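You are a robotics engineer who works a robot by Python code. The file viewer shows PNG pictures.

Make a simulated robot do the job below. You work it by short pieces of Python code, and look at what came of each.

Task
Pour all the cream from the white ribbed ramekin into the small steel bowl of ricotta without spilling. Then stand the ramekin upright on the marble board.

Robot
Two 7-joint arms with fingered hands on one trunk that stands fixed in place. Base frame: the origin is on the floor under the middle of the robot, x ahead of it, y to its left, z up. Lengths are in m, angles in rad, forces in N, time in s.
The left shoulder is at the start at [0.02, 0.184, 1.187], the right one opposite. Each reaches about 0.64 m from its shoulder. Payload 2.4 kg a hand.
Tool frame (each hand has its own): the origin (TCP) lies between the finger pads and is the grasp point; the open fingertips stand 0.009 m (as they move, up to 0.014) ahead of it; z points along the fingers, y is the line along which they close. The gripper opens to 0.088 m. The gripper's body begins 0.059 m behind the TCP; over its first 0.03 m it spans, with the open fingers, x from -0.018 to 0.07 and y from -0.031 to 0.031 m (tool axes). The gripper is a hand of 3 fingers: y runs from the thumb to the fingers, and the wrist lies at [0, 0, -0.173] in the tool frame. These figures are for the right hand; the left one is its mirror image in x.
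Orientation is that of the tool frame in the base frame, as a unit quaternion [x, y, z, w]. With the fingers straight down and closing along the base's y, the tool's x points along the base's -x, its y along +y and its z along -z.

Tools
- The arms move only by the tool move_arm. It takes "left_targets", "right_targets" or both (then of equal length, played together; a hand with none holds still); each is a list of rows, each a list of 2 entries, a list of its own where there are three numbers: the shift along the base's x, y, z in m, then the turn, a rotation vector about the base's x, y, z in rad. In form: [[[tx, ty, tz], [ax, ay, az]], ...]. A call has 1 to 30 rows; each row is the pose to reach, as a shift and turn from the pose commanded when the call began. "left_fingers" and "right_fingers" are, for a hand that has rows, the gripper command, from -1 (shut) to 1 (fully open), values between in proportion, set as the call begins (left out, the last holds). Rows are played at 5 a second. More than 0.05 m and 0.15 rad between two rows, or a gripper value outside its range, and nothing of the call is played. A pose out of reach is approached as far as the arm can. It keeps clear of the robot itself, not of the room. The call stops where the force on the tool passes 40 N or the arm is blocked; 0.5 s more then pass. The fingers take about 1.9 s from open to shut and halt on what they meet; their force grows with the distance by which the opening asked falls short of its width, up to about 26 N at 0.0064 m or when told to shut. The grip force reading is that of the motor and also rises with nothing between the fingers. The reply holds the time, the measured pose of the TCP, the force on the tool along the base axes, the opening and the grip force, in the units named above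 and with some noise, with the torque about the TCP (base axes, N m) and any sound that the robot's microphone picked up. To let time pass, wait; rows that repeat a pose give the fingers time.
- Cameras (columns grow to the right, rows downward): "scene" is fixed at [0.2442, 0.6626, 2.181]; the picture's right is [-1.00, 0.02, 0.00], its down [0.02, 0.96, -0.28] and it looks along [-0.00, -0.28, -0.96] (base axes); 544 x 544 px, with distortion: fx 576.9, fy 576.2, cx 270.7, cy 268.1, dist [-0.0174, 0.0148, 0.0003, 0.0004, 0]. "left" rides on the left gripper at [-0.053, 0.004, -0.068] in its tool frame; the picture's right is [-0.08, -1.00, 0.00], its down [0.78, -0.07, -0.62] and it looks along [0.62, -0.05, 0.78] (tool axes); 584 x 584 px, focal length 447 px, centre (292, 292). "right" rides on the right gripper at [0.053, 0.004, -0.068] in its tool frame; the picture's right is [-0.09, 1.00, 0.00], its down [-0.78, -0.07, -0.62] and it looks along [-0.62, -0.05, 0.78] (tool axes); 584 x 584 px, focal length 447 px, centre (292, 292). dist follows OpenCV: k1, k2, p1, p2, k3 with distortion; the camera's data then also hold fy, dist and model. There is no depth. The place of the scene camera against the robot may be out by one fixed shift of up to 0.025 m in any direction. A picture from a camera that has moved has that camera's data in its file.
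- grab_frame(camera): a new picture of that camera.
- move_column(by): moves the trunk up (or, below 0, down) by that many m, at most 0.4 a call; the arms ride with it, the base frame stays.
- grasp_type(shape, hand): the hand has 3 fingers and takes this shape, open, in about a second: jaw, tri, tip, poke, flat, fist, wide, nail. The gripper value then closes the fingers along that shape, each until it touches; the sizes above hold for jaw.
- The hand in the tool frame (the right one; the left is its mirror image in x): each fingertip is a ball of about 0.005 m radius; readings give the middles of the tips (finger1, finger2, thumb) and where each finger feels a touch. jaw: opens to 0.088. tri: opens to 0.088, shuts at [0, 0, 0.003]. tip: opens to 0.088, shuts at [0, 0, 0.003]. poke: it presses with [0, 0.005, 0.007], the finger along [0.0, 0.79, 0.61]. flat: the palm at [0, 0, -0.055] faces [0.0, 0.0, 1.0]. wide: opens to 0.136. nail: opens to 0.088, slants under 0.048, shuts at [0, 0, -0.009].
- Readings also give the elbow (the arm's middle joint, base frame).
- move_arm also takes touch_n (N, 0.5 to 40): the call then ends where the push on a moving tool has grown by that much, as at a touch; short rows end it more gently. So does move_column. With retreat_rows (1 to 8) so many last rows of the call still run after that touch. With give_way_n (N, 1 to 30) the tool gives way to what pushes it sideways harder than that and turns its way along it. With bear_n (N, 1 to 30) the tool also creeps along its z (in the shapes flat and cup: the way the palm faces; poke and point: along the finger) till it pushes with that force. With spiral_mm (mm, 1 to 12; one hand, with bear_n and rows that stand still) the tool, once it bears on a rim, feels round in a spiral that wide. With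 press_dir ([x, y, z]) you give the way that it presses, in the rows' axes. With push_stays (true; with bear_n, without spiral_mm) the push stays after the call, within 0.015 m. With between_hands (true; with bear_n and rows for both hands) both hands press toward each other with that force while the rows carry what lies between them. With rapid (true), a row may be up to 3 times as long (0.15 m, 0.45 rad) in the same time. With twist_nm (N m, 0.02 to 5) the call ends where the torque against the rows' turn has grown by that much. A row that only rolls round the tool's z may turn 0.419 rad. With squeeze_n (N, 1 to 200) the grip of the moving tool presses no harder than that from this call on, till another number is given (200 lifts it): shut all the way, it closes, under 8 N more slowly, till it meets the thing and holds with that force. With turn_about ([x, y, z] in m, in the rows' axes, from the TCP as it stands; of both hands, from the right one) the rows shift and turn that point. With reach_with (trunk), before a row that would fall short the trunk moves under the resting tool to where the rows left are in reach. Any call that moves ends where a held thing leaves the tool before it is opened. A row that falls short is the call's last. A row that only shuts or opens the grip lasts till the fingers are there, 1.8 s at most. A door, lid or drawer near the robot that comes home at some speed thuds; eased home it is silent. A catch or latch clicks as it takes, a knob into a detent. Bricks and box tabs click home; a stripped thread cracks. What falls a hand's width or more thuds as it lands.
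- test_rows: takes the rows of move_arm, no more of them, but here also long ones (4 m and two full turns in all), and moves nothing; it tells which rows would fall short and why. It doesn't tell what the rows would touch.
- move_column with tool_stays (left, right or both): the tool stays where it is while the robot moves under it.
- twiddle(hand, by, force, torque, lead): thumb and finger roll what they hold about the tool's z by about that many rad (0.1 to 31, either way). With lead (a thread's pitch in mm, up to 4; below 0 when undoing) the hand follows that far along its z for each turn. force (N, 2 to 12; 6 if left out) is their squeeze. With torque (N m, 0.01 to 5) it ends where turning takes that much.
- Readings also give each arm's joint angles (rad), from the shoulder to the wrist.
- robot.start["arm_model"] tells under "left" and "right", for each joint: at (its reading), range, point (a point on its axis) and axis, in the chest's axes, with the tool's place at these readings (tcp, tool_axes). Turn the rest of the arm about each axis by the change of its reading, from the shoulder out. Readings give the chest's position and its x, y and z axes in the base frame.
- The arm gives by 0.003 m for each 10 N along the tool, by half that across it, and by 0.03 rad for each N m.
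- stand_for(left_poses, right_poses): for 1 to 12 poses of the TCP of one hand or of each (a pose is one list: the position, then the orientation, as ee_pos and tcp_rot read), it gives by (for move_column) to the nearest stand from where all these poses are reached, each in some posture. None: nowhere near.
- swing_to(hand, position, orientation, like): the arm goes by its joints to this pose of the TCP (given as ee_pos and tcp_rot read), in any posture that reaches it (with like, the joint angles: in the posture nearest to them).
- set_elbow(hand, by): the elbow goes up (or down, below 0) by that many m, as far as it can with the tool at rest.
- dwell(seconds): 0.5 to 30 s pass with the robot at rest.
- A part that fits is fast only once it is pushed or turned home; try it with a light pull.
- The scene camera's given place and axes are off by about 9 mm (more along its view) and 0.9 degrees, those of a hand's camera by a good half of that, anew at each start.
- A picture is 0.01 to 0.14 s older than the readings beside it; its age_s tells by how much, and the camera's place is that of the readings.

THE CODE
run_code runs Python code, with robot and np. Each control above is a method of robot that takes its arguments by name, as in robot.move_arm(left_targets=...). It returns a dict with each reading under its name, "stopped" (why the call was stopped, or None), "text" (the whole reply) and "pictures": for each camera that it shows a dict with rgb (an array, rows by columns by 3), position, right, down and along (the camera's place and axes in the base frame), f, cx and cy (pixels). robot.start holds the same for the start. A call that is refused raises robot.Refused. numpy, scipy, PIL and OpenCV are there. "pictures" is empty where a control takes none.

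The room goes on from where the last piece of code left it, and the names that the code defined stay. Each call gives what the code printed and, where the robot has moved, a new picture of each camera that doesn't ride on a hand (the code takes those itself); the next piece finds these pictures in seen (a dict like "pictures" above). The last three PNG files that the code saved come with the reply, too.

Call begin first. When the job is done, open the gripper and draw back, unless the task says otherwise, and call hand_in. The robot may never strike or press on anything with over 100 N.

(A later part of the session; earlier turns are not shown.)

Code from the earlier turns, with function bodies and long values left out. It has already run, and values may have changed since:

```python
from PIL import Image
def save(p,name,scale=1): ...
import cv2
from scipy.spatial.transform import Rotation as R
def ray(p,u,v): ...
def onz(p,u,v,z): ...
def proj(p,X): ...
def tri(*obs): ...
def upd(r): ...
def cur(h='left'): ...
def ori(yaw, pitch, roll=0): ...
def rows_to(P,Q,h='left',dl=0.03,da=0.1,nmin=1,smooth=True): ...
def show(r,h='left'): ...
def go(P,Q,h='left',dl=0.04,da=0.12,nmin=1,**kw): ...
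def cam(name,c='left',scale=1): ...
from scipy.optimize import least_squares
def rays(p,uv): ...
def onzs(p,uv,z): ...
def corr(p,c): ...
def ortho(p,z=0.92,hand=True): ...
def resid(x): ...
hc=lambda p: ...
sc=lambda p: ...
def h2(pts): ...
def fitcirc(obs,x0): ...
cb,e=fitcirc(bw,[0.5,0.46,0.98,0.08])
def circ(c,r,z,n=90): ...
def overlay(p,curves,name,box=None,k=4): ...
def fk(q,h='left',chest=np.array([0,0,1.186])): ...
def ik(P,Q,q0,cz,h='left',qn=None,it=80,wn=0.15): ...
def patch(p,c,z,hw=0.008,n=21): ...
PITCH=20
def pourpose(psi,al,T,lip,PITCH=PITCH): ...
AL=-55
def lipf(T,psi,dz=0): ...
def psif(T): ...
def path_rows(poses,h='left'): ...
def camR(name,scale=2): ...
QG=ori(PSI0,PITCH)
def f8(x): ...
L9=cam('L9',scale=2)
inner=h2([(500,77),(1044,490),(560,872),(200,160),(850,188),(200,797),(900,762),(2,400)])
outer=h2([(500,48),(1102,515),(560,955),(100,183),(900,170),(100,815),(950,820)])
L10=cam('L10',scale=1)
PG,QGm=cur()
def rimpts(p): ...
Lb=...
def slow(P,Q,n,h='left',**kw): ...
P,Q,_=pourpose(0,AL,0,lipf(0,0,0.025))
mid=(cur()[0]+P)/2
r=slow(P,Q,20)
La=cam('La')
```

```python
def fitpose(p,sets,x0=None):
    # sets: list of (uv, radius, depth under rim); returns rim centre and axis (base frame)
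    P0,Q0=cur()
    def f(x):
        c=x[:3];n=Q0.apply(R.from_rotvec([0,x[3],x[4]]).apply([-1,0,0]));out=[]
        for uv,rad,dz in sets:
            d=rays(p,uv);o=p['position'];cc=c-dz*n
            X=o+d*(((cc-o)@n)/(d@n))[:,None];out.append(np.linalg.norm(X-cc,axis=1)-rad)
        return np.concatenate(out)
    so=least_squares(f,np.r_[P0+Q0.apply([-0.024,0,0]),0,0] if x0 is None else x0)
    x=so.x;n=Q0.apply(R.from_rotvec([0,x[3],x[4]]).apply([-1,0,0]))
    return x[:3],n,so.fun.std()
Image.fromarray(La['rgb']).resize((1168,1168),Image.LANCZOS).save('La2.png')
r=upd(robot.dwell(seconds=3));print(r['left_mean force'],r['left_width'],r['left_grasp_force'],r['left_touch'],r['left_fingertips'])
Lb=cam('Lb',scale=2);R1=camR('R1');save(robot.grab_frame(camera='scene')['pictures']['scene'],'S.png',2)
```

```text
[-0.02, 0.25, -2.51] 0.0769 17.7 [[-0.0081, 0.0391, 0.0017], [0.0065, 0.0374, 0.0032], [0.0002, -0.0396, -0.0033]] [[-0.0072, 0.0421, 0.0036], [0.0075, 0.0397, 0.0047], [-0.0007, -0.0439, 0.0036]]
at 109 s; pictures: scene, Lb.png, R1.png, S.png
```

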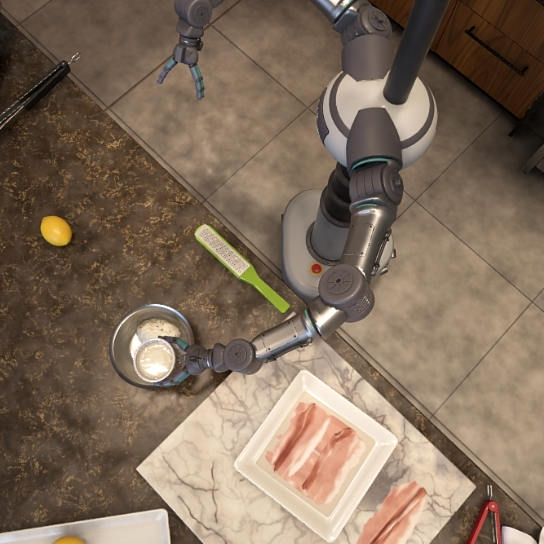

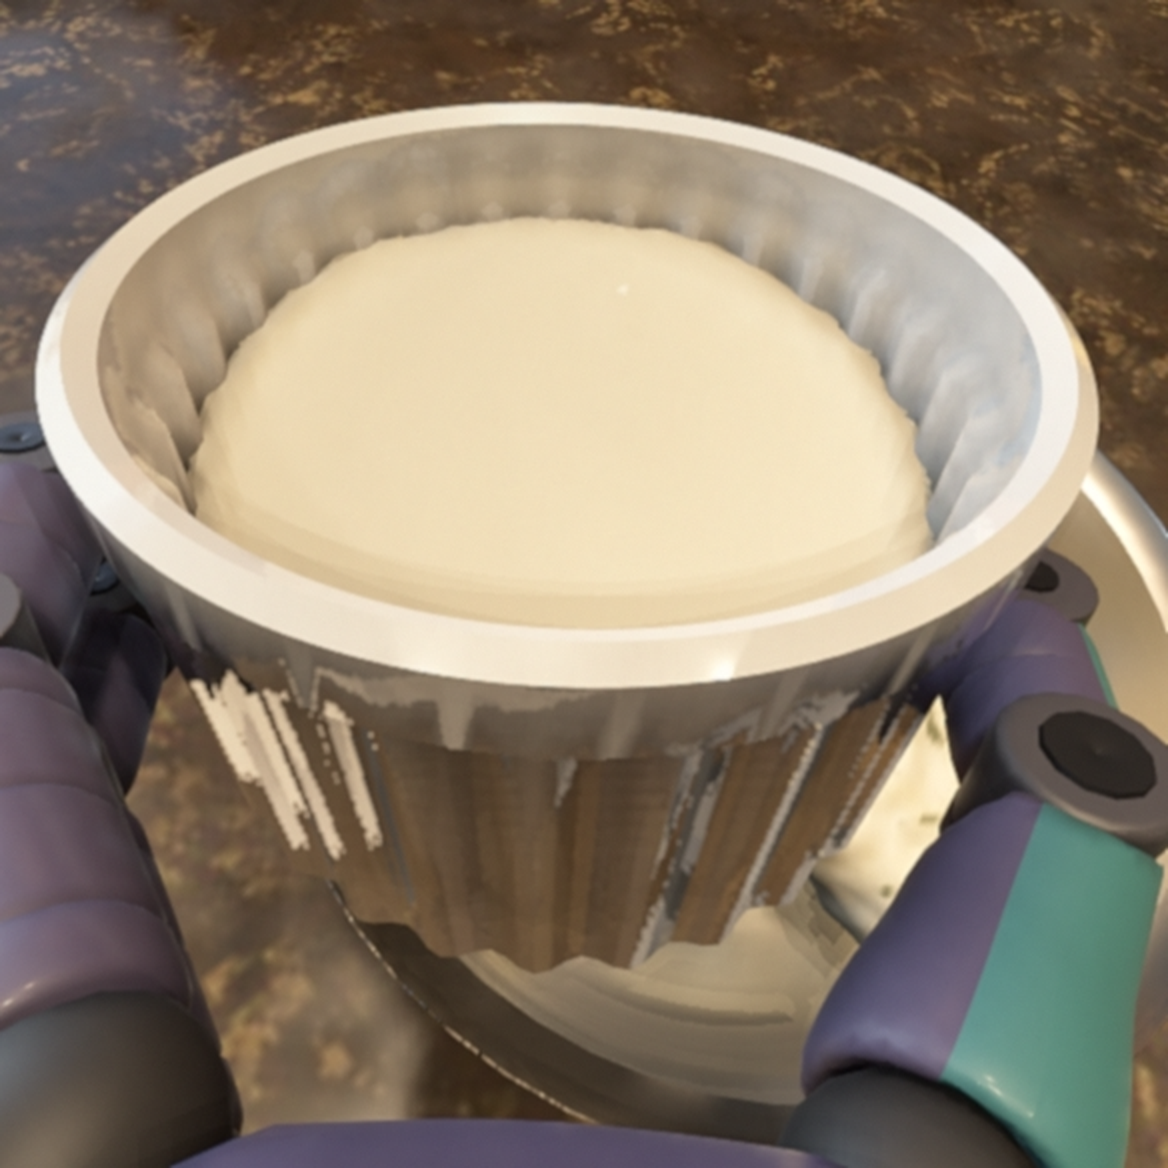

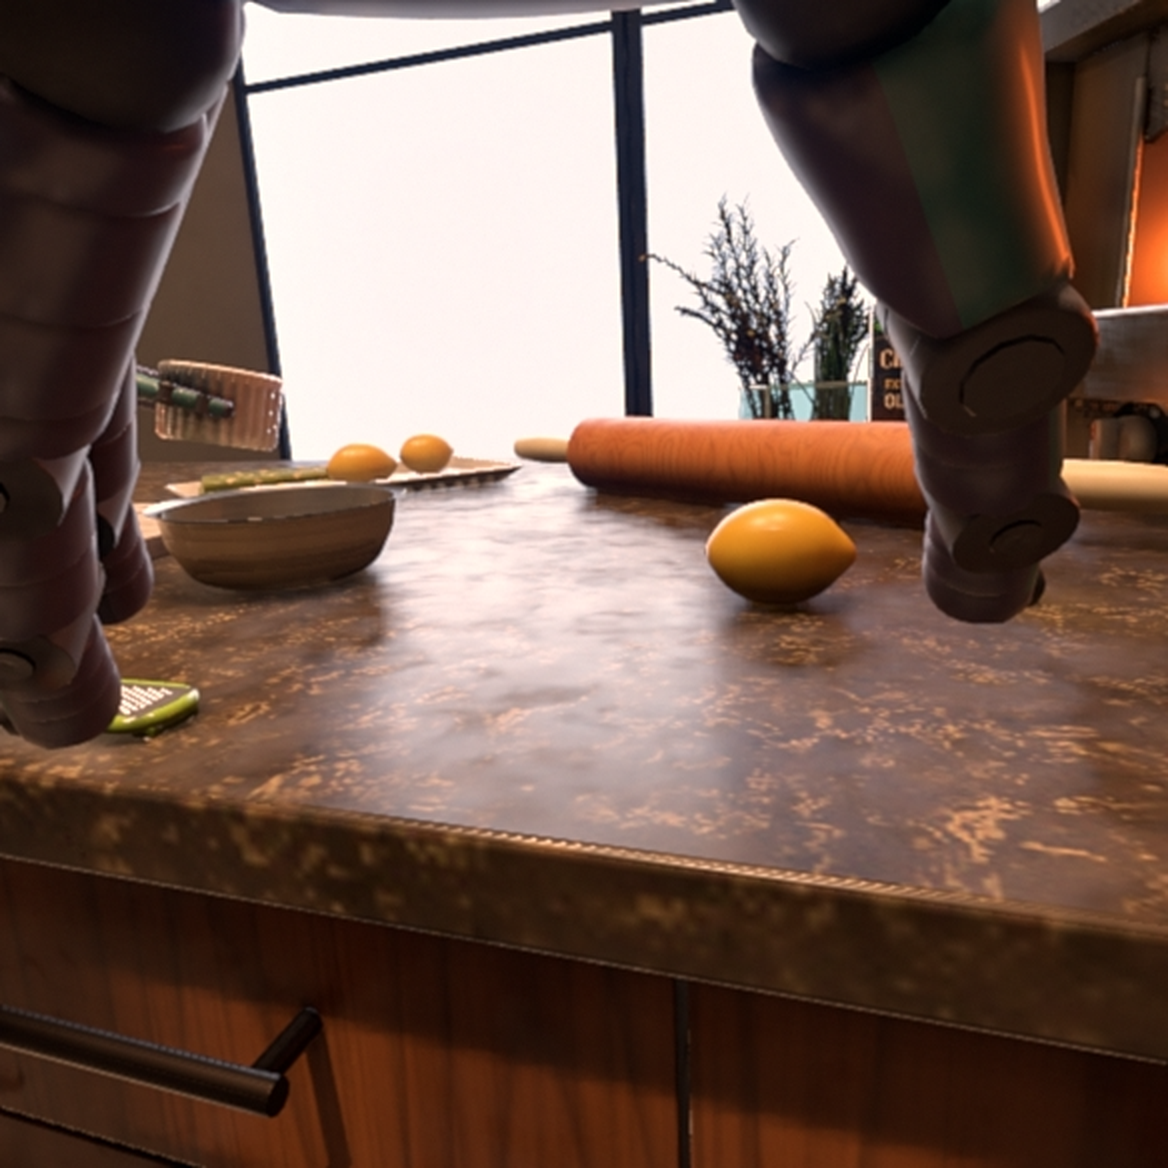

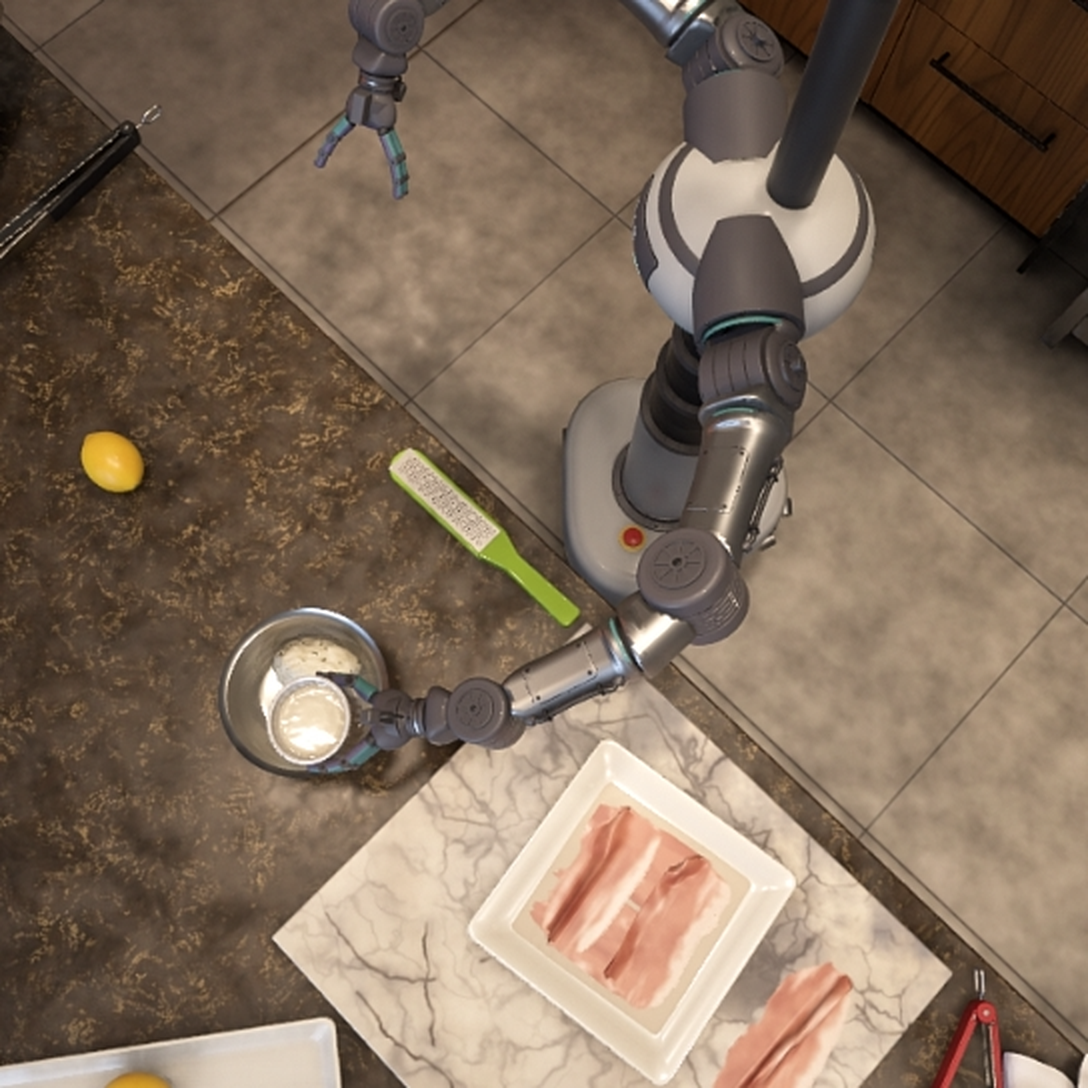

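```python
inner2=h2([(540,125),(97,365),(1043,405),(600,629),(200,209),(300,158),(800,165),(950,247),(200,521),(350,595),(800,603),(950,534)])
outer2=h2([(540,102),(36,378),(1098,420),(600,688),(200,177),(900,181),(200,593),(400,670),(850,648),(1000,571)])
P0,Q0=cur()
for ri,ro in((0.0373,0.0422),(0.038,0.0425)):
    c,n,e=fitpose(hc(Lb),[(inner2,ri,0),(outer2,ro,0.002)])
    print(c.round(4),n.round(3),np.degrees(np.arccos(n[2])).round(1),e,'tool',Q0.inv().apply(c-P0).round(4),Q0.inv().apply(n).round(3),'mid',Q0.inv().apply(c-0.025*n-P0).round(4))
    c9,n9,e=fitpose(hc(L9),[(inner,ri,0),(outer,ro,0.002)],np.r_[0.592,0.105,0.961,0,-0.35]);print(' L9',c9.round(4),n9.round(3),e)
def circ3(c,n,r,m=90):
    a=np.cross(n,[0,1,0.01]);a/=np.linalg.norm(a);b=np.cross(n,a);t=np.linspace(0,2*np.pi,m)[:,None];return c+r*(np.cos(t)*a+np.sin(t)*b)
overlay(hc(Lb),[circ3(c,n,ri),circ3(c-0.002*n,n,ro),circ3(c-0.05*n,n,0.039)],'o1.png',None,2)
```

```text
[0.455  0.5123 1.0548] [0.188 0.044 0.981] 11.1 0.0016484582476832001 tool [-0.024  -0.0026  0.0025] [-0.986  0.04  -0.163] mid [ 0.0006 -0.0036  0.0065]
 L9 [0.5916 0.106  0.9613] [-0.038  0.013  0.999] 0.0010815289147212798
[0.4558 0.5123 1.0541] [0.187 0.044 0.981] 11.1 0.0017160214321456397 tool [-0.0236 -0.0026  0.0034] [-0.986  0.04  -0.163] mid [ 0.001  -0.0036  0.0075]
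 L9 [0.5922 0.1059 0.9606] [-0.039  0.013  0.999] 0.0011897647460421897
at 109 s; pictures: o1.png
```

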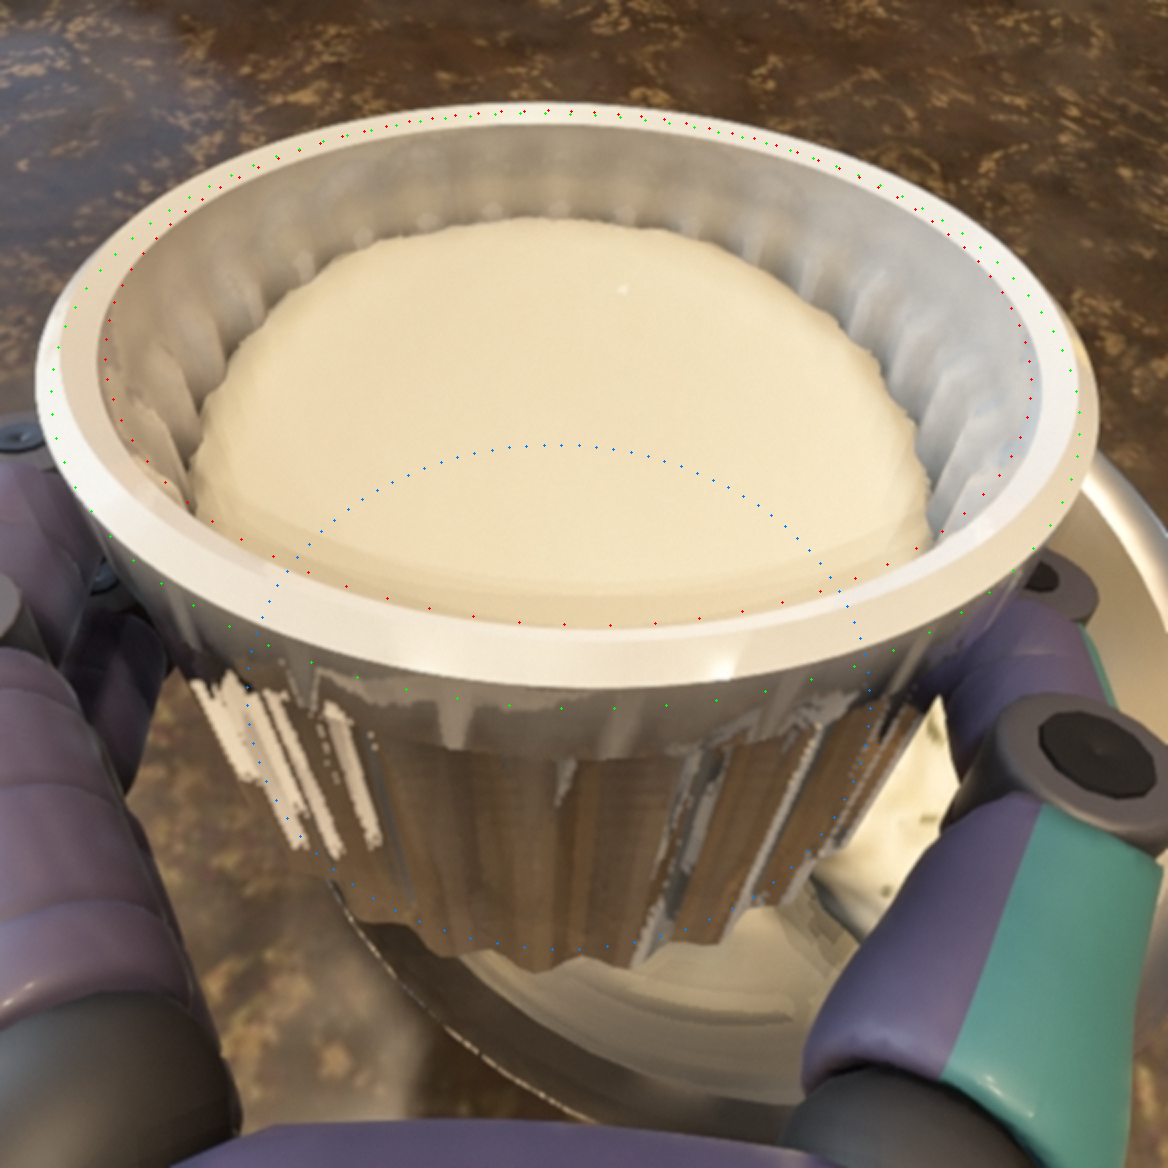

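```python
# underside of the hand from the side picture taken at the first grasp (right camera has not moved)
pR=R1
def onplane(p,uv,o0,nrm):
    d=rays(p,uv);o=np.array(p['position']);return o+d*(((o0-o)@nrm)/(d@nrm))[:,None]
flip=lambda pts:583-h2(pts)
Pg=np.array([0.5944,0.1049,0.9376]);ny=QG.apply([0,1,0])
for name,uv,off in(('box front',(546,703),-0.012),('box rear',(463,691),-0.012),('wrist bottom',(275,661),-0.02),('wrist2',(410,656),-0.01),('thumbtip',(797,678),-0.043),('cam top',(570,419),0),('palm',(608,610),-0.02)):
    X=onplane(pR,flip([uv]),Pg+off*ny,ny)[0];print(name,X.round(3),QG.inv().apply(X-Pg).round(3))
P0,Q0=cur();p=hc(Lb)
for name,uv in(('th mid',(1097,752)),('th dist',(1030,573)),('f dist',(18,436))):
    for xo in(-0.007,-0.015):
        X=onplane(p,h2([uv]),P0+Q0.apply([xo,0,0]),Q0.apply([1,0,0]))[0];print(name,Q0.inv().apply(X-P0).round(4))
```

```text
box front [0.511 0.105 0.934] [ 0.031 -0.012 -0.077]
box rear [0.481 0.109 0.944] [ 0.033 -0.012 -0.108]
wrist bottom [0.421 0.109 0.966] [ 0.032 -0.02  -0.171]
wrist2 [0.465 0.113 0.958] [ 0.025 -0.01  -0.128]
thumbtip [0.59  0.062 0.94 ] [-0.003 -0.043  0.   ]
cam top [0.531 0.114 1.034] [-0.068  0.    -0.093]
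palm [0.532 0.093 0.968] [-0.008 -0.02  -0.067]
th mid [-0.007  -0.0406 -0.0321]
th mid [-0.015  -0.0336 -0.0394]
th dist [-0.007  -0.044  -0.0115]
th dist [-0.015  -0.0364 -0.0225]
f dist [-0.007   0.0475 -0.0011]
f dist [-0.015   0.0388 -0.0139]
at 109 s; pictures: none, as the robot has not moved
```

```python
# joint fit of rim profile from L9 (upright, known) and Lb
top9=h2([(500,48),(300,82),(750,88),(1085,480),(560,908),(300,850),(850,845)])
out9=h2([(1102,515),(560,955),(100,815),(950,820),(300,910),(800,905)])
top2=h2([(540,102),(200,177),(900,181),(59,375),(1078,410)])
out2=h2([(36,378),(1098,420),(600,688),(200,593),(400,670),(850,648),(1000,571)])
P0,Q0=cur()
def cres(p,uv,c,n,rad):
    C=proj(p,circ3(c,n,rad,720));return np.array([np.linalg.norm(C-u,axis=1).min()*np.sign(np.linalg.norm(u-C.mean(0))-np.linalg.norm(C[np.linalg.norm(C-u,axis=1).argmin()]-C.mean(0))+1e-9) for u in uv])
def cres(p,uv,c,n,rad):
    X=onplane(p,uv,c,n);return np.linalg.norm(X-c,axis=1)-rad
def f(x):
    ri,rt,ro,dz=x[:4];c9=x[4:7];n9=np.array([x[12],x[13],1.]);n9/=np.linalg.norm(n9);c=x[7:10];n=np.array([x[10],x[11],1]);n=n/np.linalg.norm(n)
    a,b=hc(L9),hc(Lb)
    return np.r_[cres(a,inner,c9,n9,ri),cres(a,top9,c9,n9,rt),cres(a,out9,c9-dz*n9,n9,ro),cres(b,inner2,c,n,ri),cres(b,top2,c,n,rt),cres(b,out2,c-dz*n,n,ro),(ro-0.0423)*3,x[12]*0.02,x[13]*0.02]
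so=least_squares(f,[0.037,0.041,0.0423,0.001,0.592,0.105,0.961,0.455,0.512,1.055,0.19,0.04,0,0]);x=so.x;print(x.round(4),so.fun.std())
c=x[7:10];n=np.array([x[10],x[11],1]);n/=np.linalg.norm(n)
CT=Q0.inv().apply(c-P0);NT=Q0.inv().apply(n);print('rim',CT.round(4),NT.round(3))
for xx in(-0.008,0,0.008):
    print(xx,(CT+NT*(xx-CT[0])/NT[0]).round(4))
c9=QG.inv().apply(x[4:7]-np.array([0.5932,0.1056,0.9374]));n9=QG.inv().apply([0,0,1]);print('L9 mid',(c9+n9*(0-c9[0])/n9[0]).round(4))
RI,RT,RO,DZ=x[:4]
overlay(hc(Lb),[circ3(c,n,RI),circ3(c,n,RT),circ3(c-DZ*n,n,RO),circ3(c-0.05*n,n,0.040)],'o1.png',None,2)
```

```text
[ 3.7500e-02  4.1300e-02  4.2200e-02 -8.0000e-04  5.9260e-01  1.0580e-01
  9.6080e-01  4.5460e-01  5.1220e-01  1.0544e+00  2.0040e-01  4.3500e-02
 -1.4700e-02  5.8000e-03] 0.000728154628813127
rim [-0.0235 -0.0027  0.0022] [-0.987  0.038 -0.154]
-0.008 [-0.008  -0.0033  0.0047]
0 [ 0.     -0.0036  0.0059]
0.008 [ 0.008  -0.0039  0.0072]
L9 mid [ 0.      0.0001 -0.0006]
at 109 s; pictures: o1.png
```

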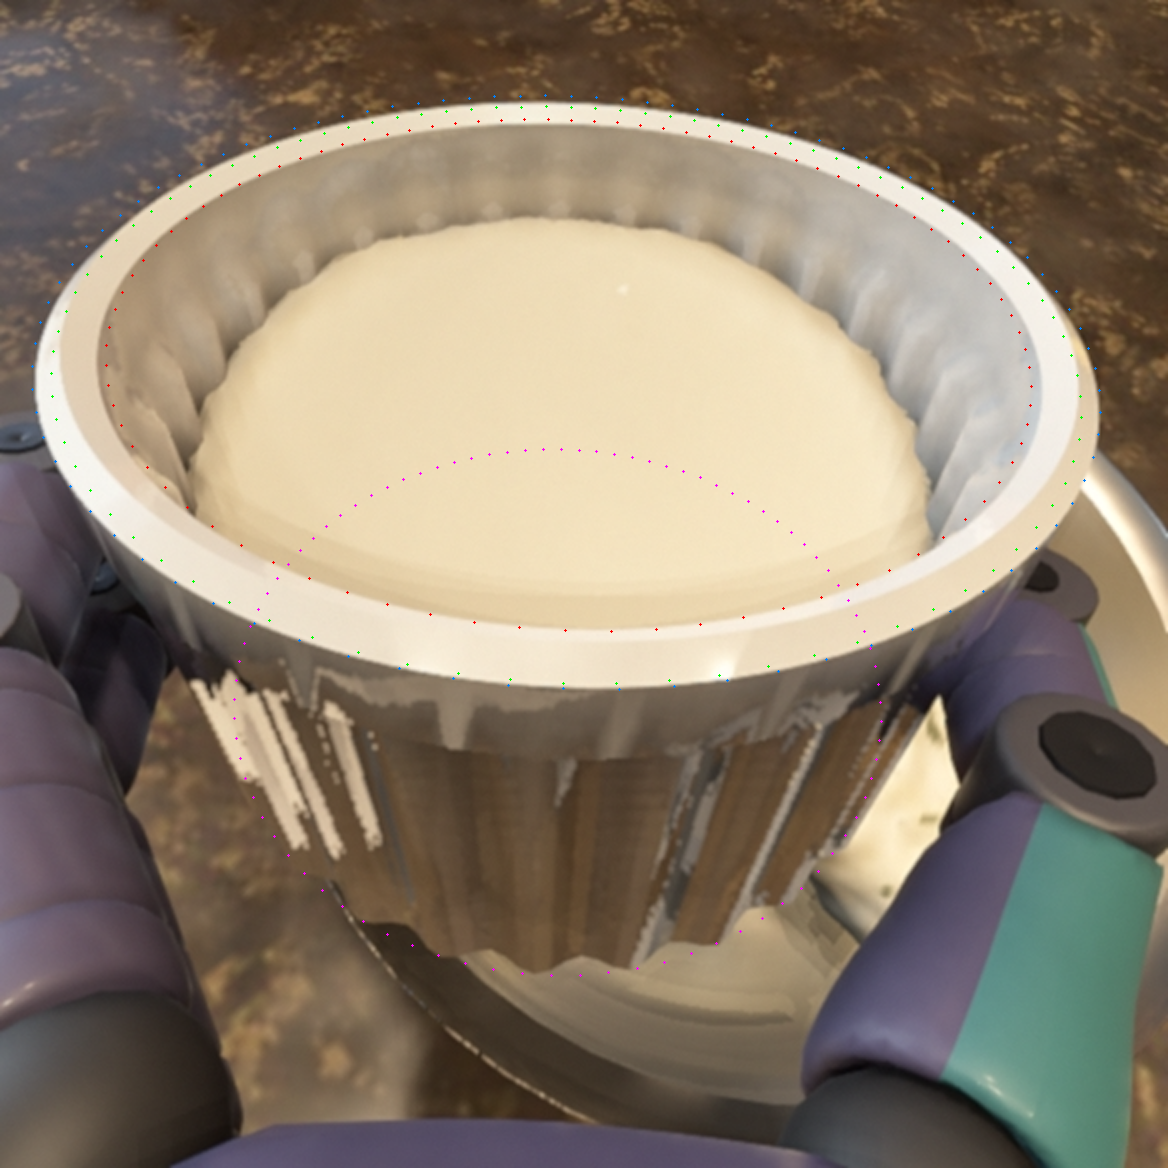

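```python
def level(psi):
    Q=ori(psi,9);n=Q.apply(NT);ax=np.cross(n,[0,0,1]);return R.from_rotvec(ax/np.linalg.norm(ax)*np.arccos(n[2]))*Q
def pp(T,psi=0,dz=0,back=0.012):
    a=np.radians(psi+AL);e1=np.array([np.cos(a),np.sin(a),0]);e2=np.cross([0,0,1],e1)
    Rt=R.from_rotvec(e2*np.radians(T));Q=Rt*level(psi)
    z=0.980+0.05*max(0,np.cos(np.radians(T)))+0.010*np.clip((T-75)/40,0,1)+dz
    lip=np.r_[cb[:2],z]-back*e1
    return lip-Rt.apply(e1*RO)-Q.apply(CT),Q
for T in(0,25,45,60,75,90,105,120):
    P,Q=pp(T);print(T,'tcp',P.round(3),'cam',(P+Q.apply([-0.072,0,-0.08])).round(3),'box',(P+Q.apply([0.033,-0.012,-0.077])).round(3),'wrist',(P+Q.apply([0,0,-0.173])).round(3),'thumb',(P+Q.apply([0,-0.046,-0.01])).round(3))
rim0=rimpts(Lb)
r=slow(*pp(0,dz=0.008),15);La=cam('La');print(rim0,rimpts(La),r['left_touch'],r['left_width'])
print(robot.test_rows(left_targets=path_rows([pp(T) for T in np.arange(5,126,5)]))['text'])
r=go([0.44,-0.08,1.04],ori(82,52),'right',dl=0.01,da=0.04)
R1=camR('R1')
```

```text
0 tcp [0.44  0.52  1.007] cam [0.372 0.517 1.091] box [0.359 0.509 0.986] wrist [0.269 0.519 1.034] thumb [0.43  0.474 1.007]
25 tcp [0.437 0.524 1.025] cam [0.391 0.49  1.116] box [0.353 0.518 1.022] wrist [0.278 0.507 1.09 ] thumb [0.425 0.481 1.011]
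45 tcp [0.439 0.522 1.034] cam [0.411 0.462 1.118] box [0.355 0.514 1.045] wrist [0.295 0.482 1.121] thumb [0.424 0.484 1.011]
60 tcp [0.443 0.517 1.036] cam [0.427 0.439 1.109] box [0.362 0.505 1.057] wrist [0.313 0.457 1.133] thumb [0.423 0.484 1.008]
75 tcp [0.448 0.509 1.034] cam [0.442 0.418 1.091] box [0.371 0.492 1.065] wrist [0.333 0.428 1.135] thumb [0.424 0.482 1.003]
90 tcp [0.455 0.499 1.032] cam [0.456 0.398 1.069] box [0.383 0.475 1.07 ] wrist [0.355 0.397 1.129] thumb [0.426 0.48  1.   ]
105 tcp [0.462 0.488 1.04 ] cam [0.467 0.382 1.054] box [0.397 0.455 1.082] wrist [0.376 0.366 1.127] thumb [0.429 0.475 1.009]
120 tcp [0.47  0.477 1.043] cam [0.475 0.37  1.033] box [0.411 0.435 1.086] wrist [0.396 0.337 1.114] thumb [0.433 0.47  1.016]
t 112.0 stop None pos [0.4405, 0.5198, 1.0156] q [0.011, 0.76, 0.015, 0.649] F [-0.5, 0.3, -2.0] T [-0.01, 0.04, 0.01] w 0.0769 g 18.0 
  J [1.97, 1.393, 0.747, 1.087, 0.698, -0.403, -0.557] elb [0.0807, 0.4174, 1.1159] chest [-0.0007, -0.0003, 1.1066]
[66, 50, 69, 548, 529, 461, 496, 460] [66, 51, 69, 548, 529, 478, 444, 469] [[-0.0081, 0.039, 0.0017], [0.0076, 0.038, 0.0035], [-0.0007, -0.04, -0.0025]] 0.0769
every row is in reach
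left fingertips at the last pose, as now bent (base frame): [[0.51, 0.469, 1.064], [0.501, 0.479, 1.073], [0.441, 0.48, 1.014]]
t 114.5 stop None pos [0.4416, -0.0796, 1.0403] q [-0.621, 0.713, 0.215, 0.244] F [0.2, -0.6, -0.1] T [0.01, -0.03, 0.01] w 0.0881 g 0.0 
  J [1.897, 0.546, 1.283, 1.171, -0.744, -1.161, -2.531] elb [0.2293, -0.2881, 1.1702] chest [-0.0007, -0.0002, 1.1066]
at 115 s; pictures: scene, La.png, R1.png
```

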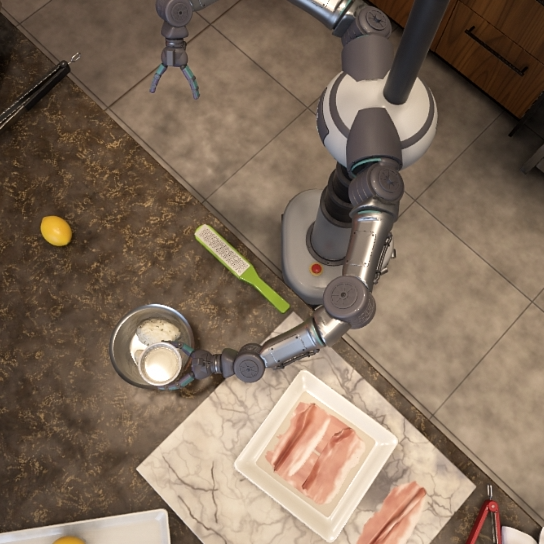

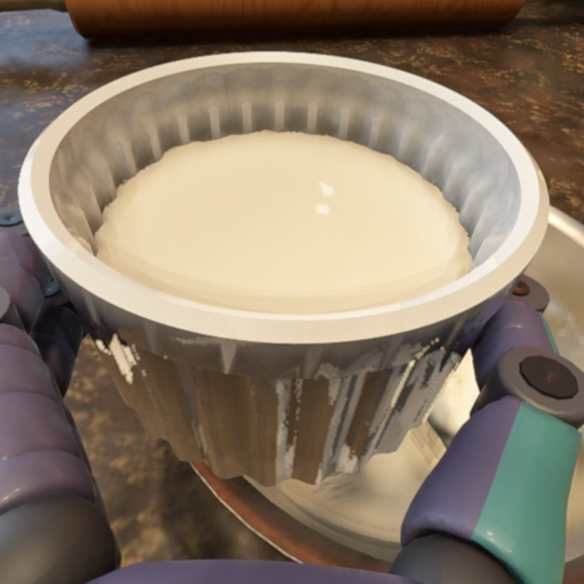

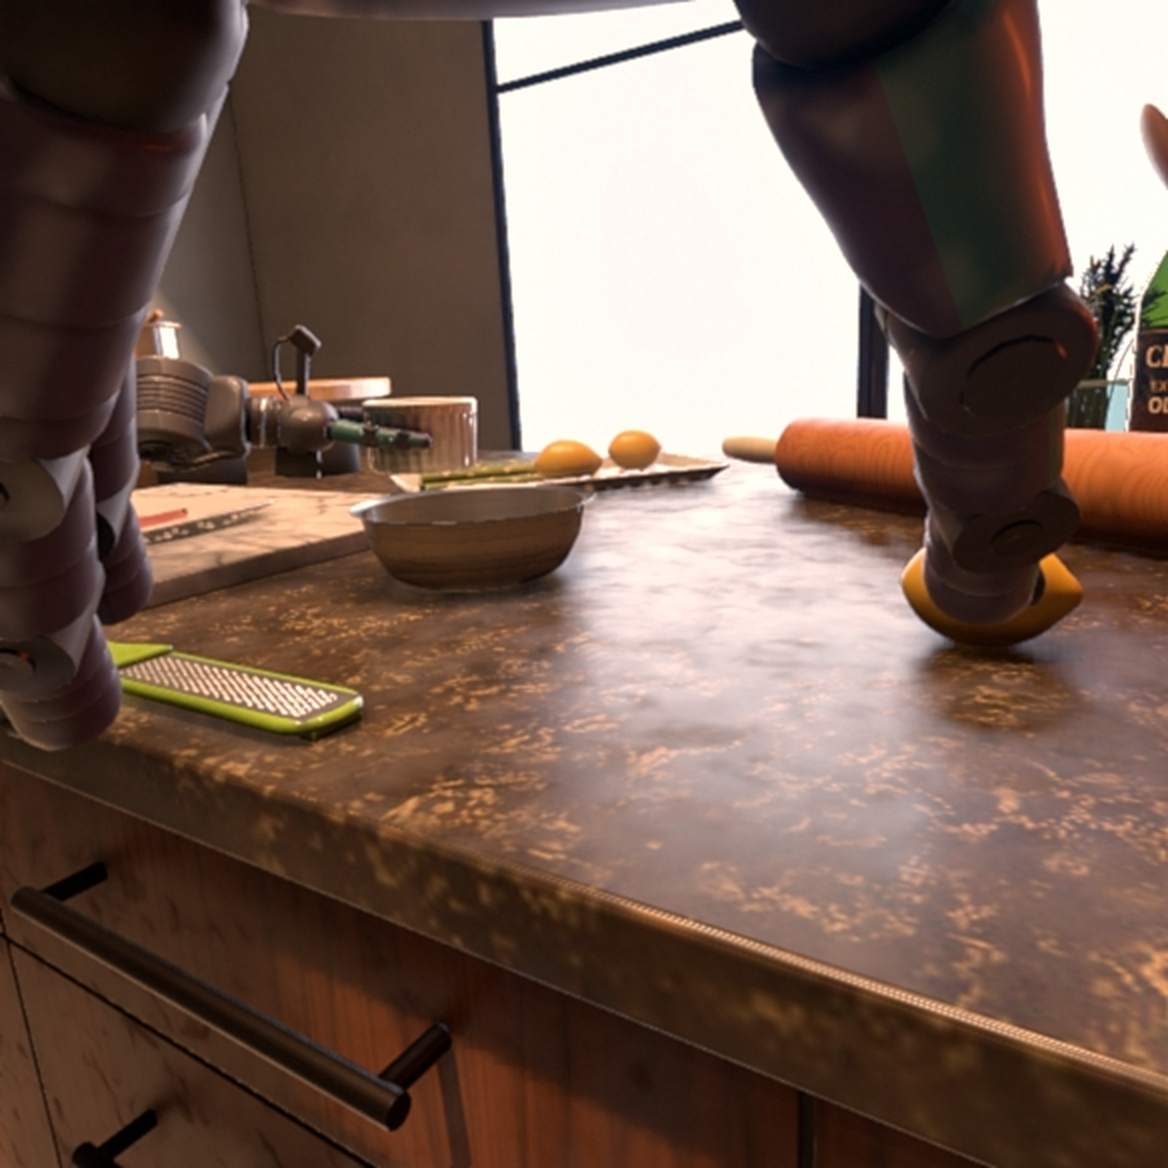

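```python
def rimchk(p):
    g=cv2.GaussianBlur(cv2.cvtColor(p['rgb'],cv2.COLOR_RGB2GRAY).astype(float),(0,0),1)
    return [int(25+np.argmax(np.abs(np.diff(g[25:110,u])))) for u in(200,270,340)],[int(320+np.argmin(np.diff(g[320:380,u]))) for u in(220,300,380)]
def tilt(a,b,n,dz0=0,dz1=0):
    t=np.arange(1,n+1)/n
    t=0.5*t+0.5*(3*t**2-2*t**3)
    r=upd(robot.move_arm(left_targets=path_rows([pp(a+(b-a)*k,dz=dz0+(dz1-dz0)*k) for k in t])));show(r)
    P,Q=pp(b,dz=dz1);print('  err',(cur()[0]-P).round(4),np.degrees((cur()[1]*Q.inv()).magnitude()).round(2),r.get('left_touch'))
    if 'out of reach' in r['text'] or 'sound' in r['text']: print(r['text'])
    return r
def look():
    La=cam('La');print(rimchk(La))
    p=robot.grab_frame(camera='right')['pictures']['right'];Image.fromarray(p['rgb'][::-1,::-1][110:330,90:340]).resize((1000,880),Image.LANCZOS).save('R1.png')
    p=robot.grab_frame(camera='scene')['pictures']['scene'];Image.fromarray(p['rgb'][270:430,80:240]).resize((800,800),Image.LANCZOS).save('S.png')
    return La
print(rimchk(La))
r=tilt(0,20,16,0.008,0);La=look()
```

```text
([56, 51, 56], [336, 343, 336])
t 118.0 stop None pos [0.4364, 0.5234, 1.0227] q [0.11, 0.808, 0.12, 0.566] F [-0.2, -0.4, -2.4] T [0.02, 0.03, 0.01] w 0.0769 g 17.8 
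  J [2.416, 1.333, 0.316, 1.155, 0.18, -0.258, -0.264] elb [0.0814, 0.4129, 1.1389] chest [-0.0008, -0.0003, 1.1066]
  err [-0.0008 -0.0008  0.0005] 0.66 [[-0.0078, 0.0383, 0.0021], [0.0071, 0.0369, 0.0038], [-0.0003, -0.0403, -0.003]]
([56, 51, 56], [335, 342, 335])
at 118 s; pictures: scene, La.png, R1.png, S.png
```

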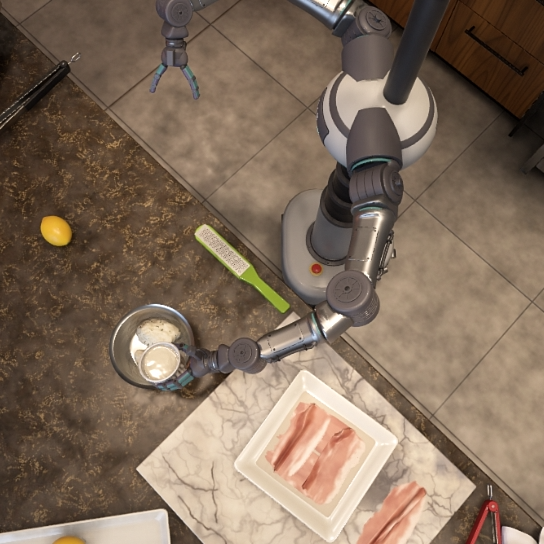

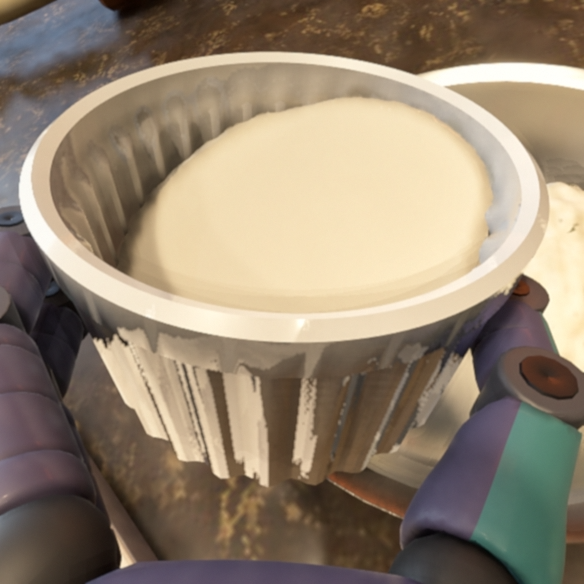

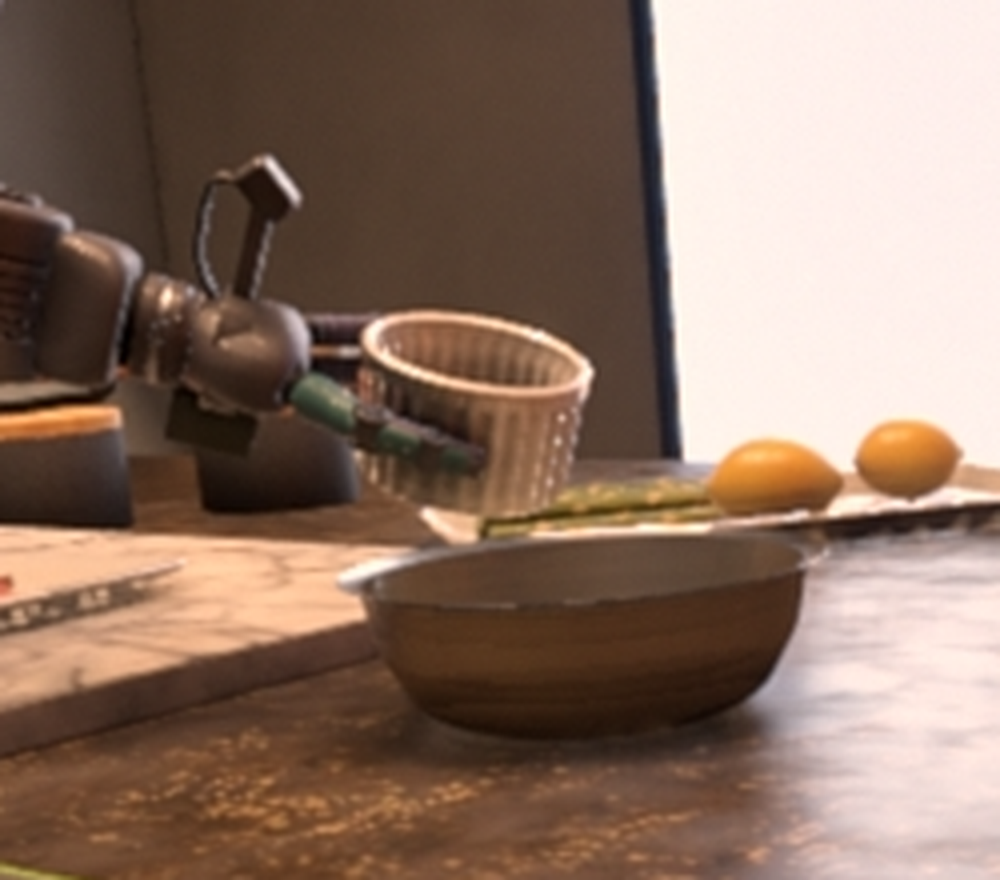

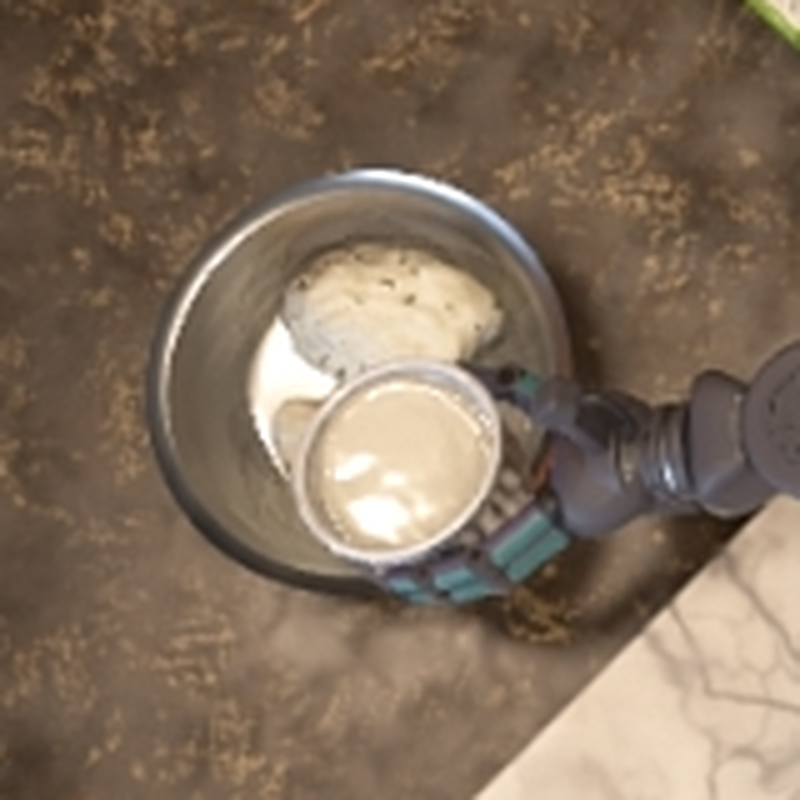

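```python
r=tilt(20,42,22,0,-0.005);La=look()
```

```text
t 123.1 stop None pos [0.4377, 0.5234, 1.0276] q [0.203, 0.84, 0.233, 0.447] F [0.7, -0.1, -2.7] T [-0.02, -0.03, -0.02] w 0.0777 g 18.0 
  J [2.566, 1.049, -0.079, 1.222, 0.087, -0.141, -0.147] elb [0.1051, 0.3912, 1.1911] chest [-0.0007, -0.0003, 1.1066]
  err [-0.0007  0.0009 -0.0001] 0.35 [[-0.0082, 0.0395, 0.0021], [0.0069, 0.0371, 0.0042], [0.0, -0.0419, -0.0031]]
([55, 50, 55], [335, 342, 335])
at 124 s; pictures: scene, La.png, R1.png, S.png
```

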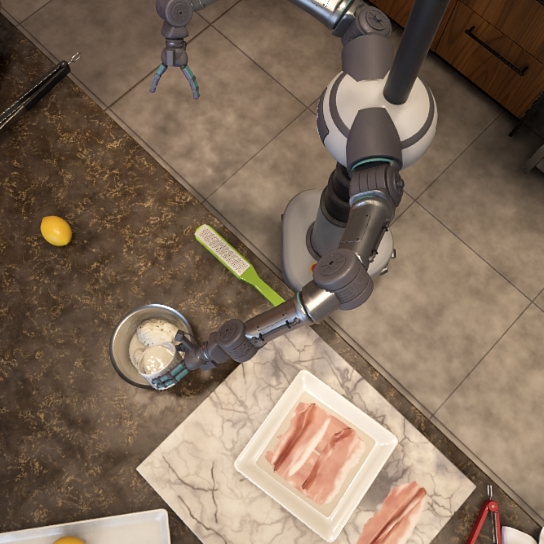

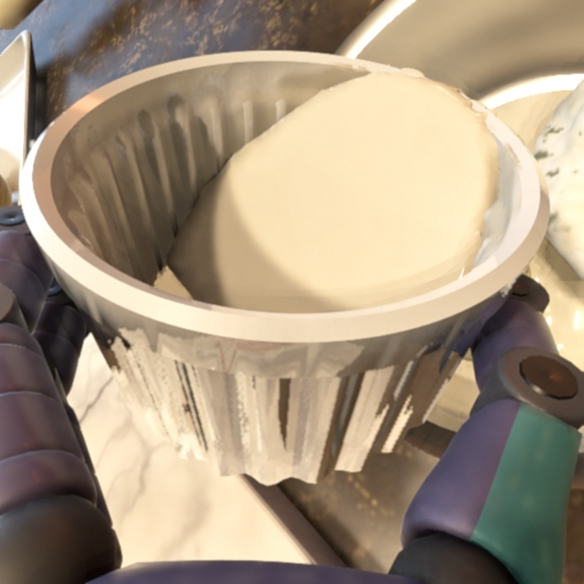

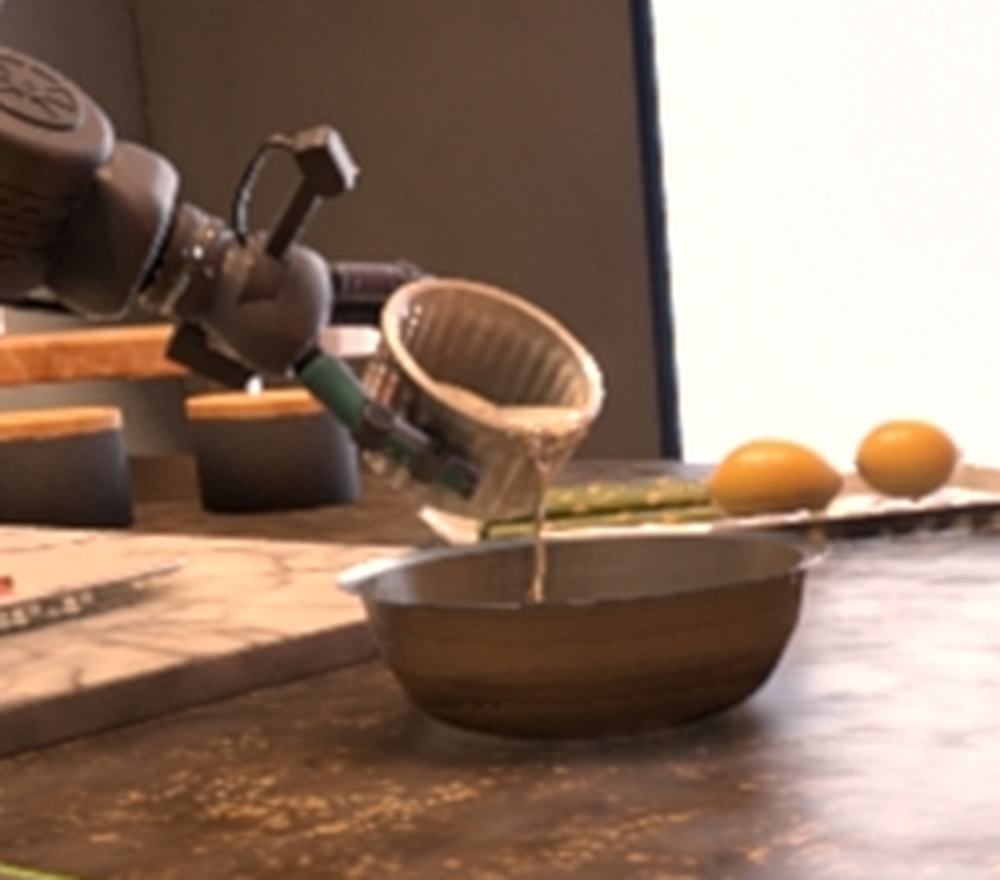

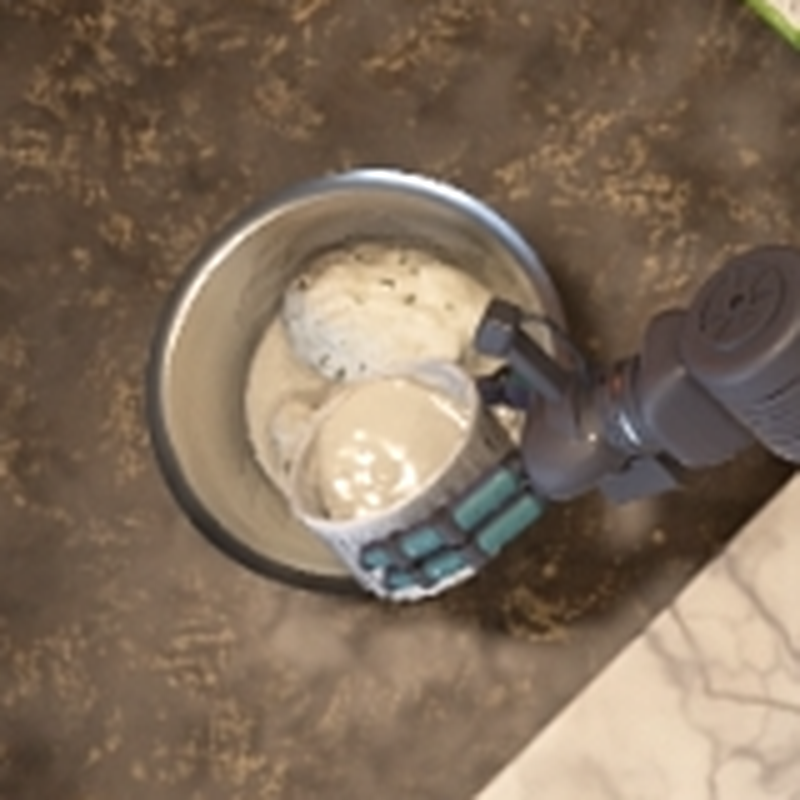

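```python
r=tilt(42,70,28,-0.005,-0.003);La=look()
```

```text
t 133.3 stop None pos [0.4478, 0.5115, 1.0336] q [0.32, 0.829, 0.365, 0.278] F [-1.5, -0.5, -1.4] T [-0.04, 0.0, -0.01] w 0.0776 g 17.8 
  J [2.44, 0.604, -0.37, 1.3, 0.122, -0.019, -0.054] elb [0.1623, 0.327, 1.2357] chest [-0.0007, -0.0004, 1.1066]
  err [ 0.0017 -0.0001  0.0017] 0.15 [[-0.0074, 0.0385, 0.0019], [0.0073, 0.0373, 0.0043], [-0.0003, -0.0403, -0.0029]]
([64, 48, 53], [337, 344, 337])
at 134 s; pictures: scene, La.png, R1.png, S.png
```

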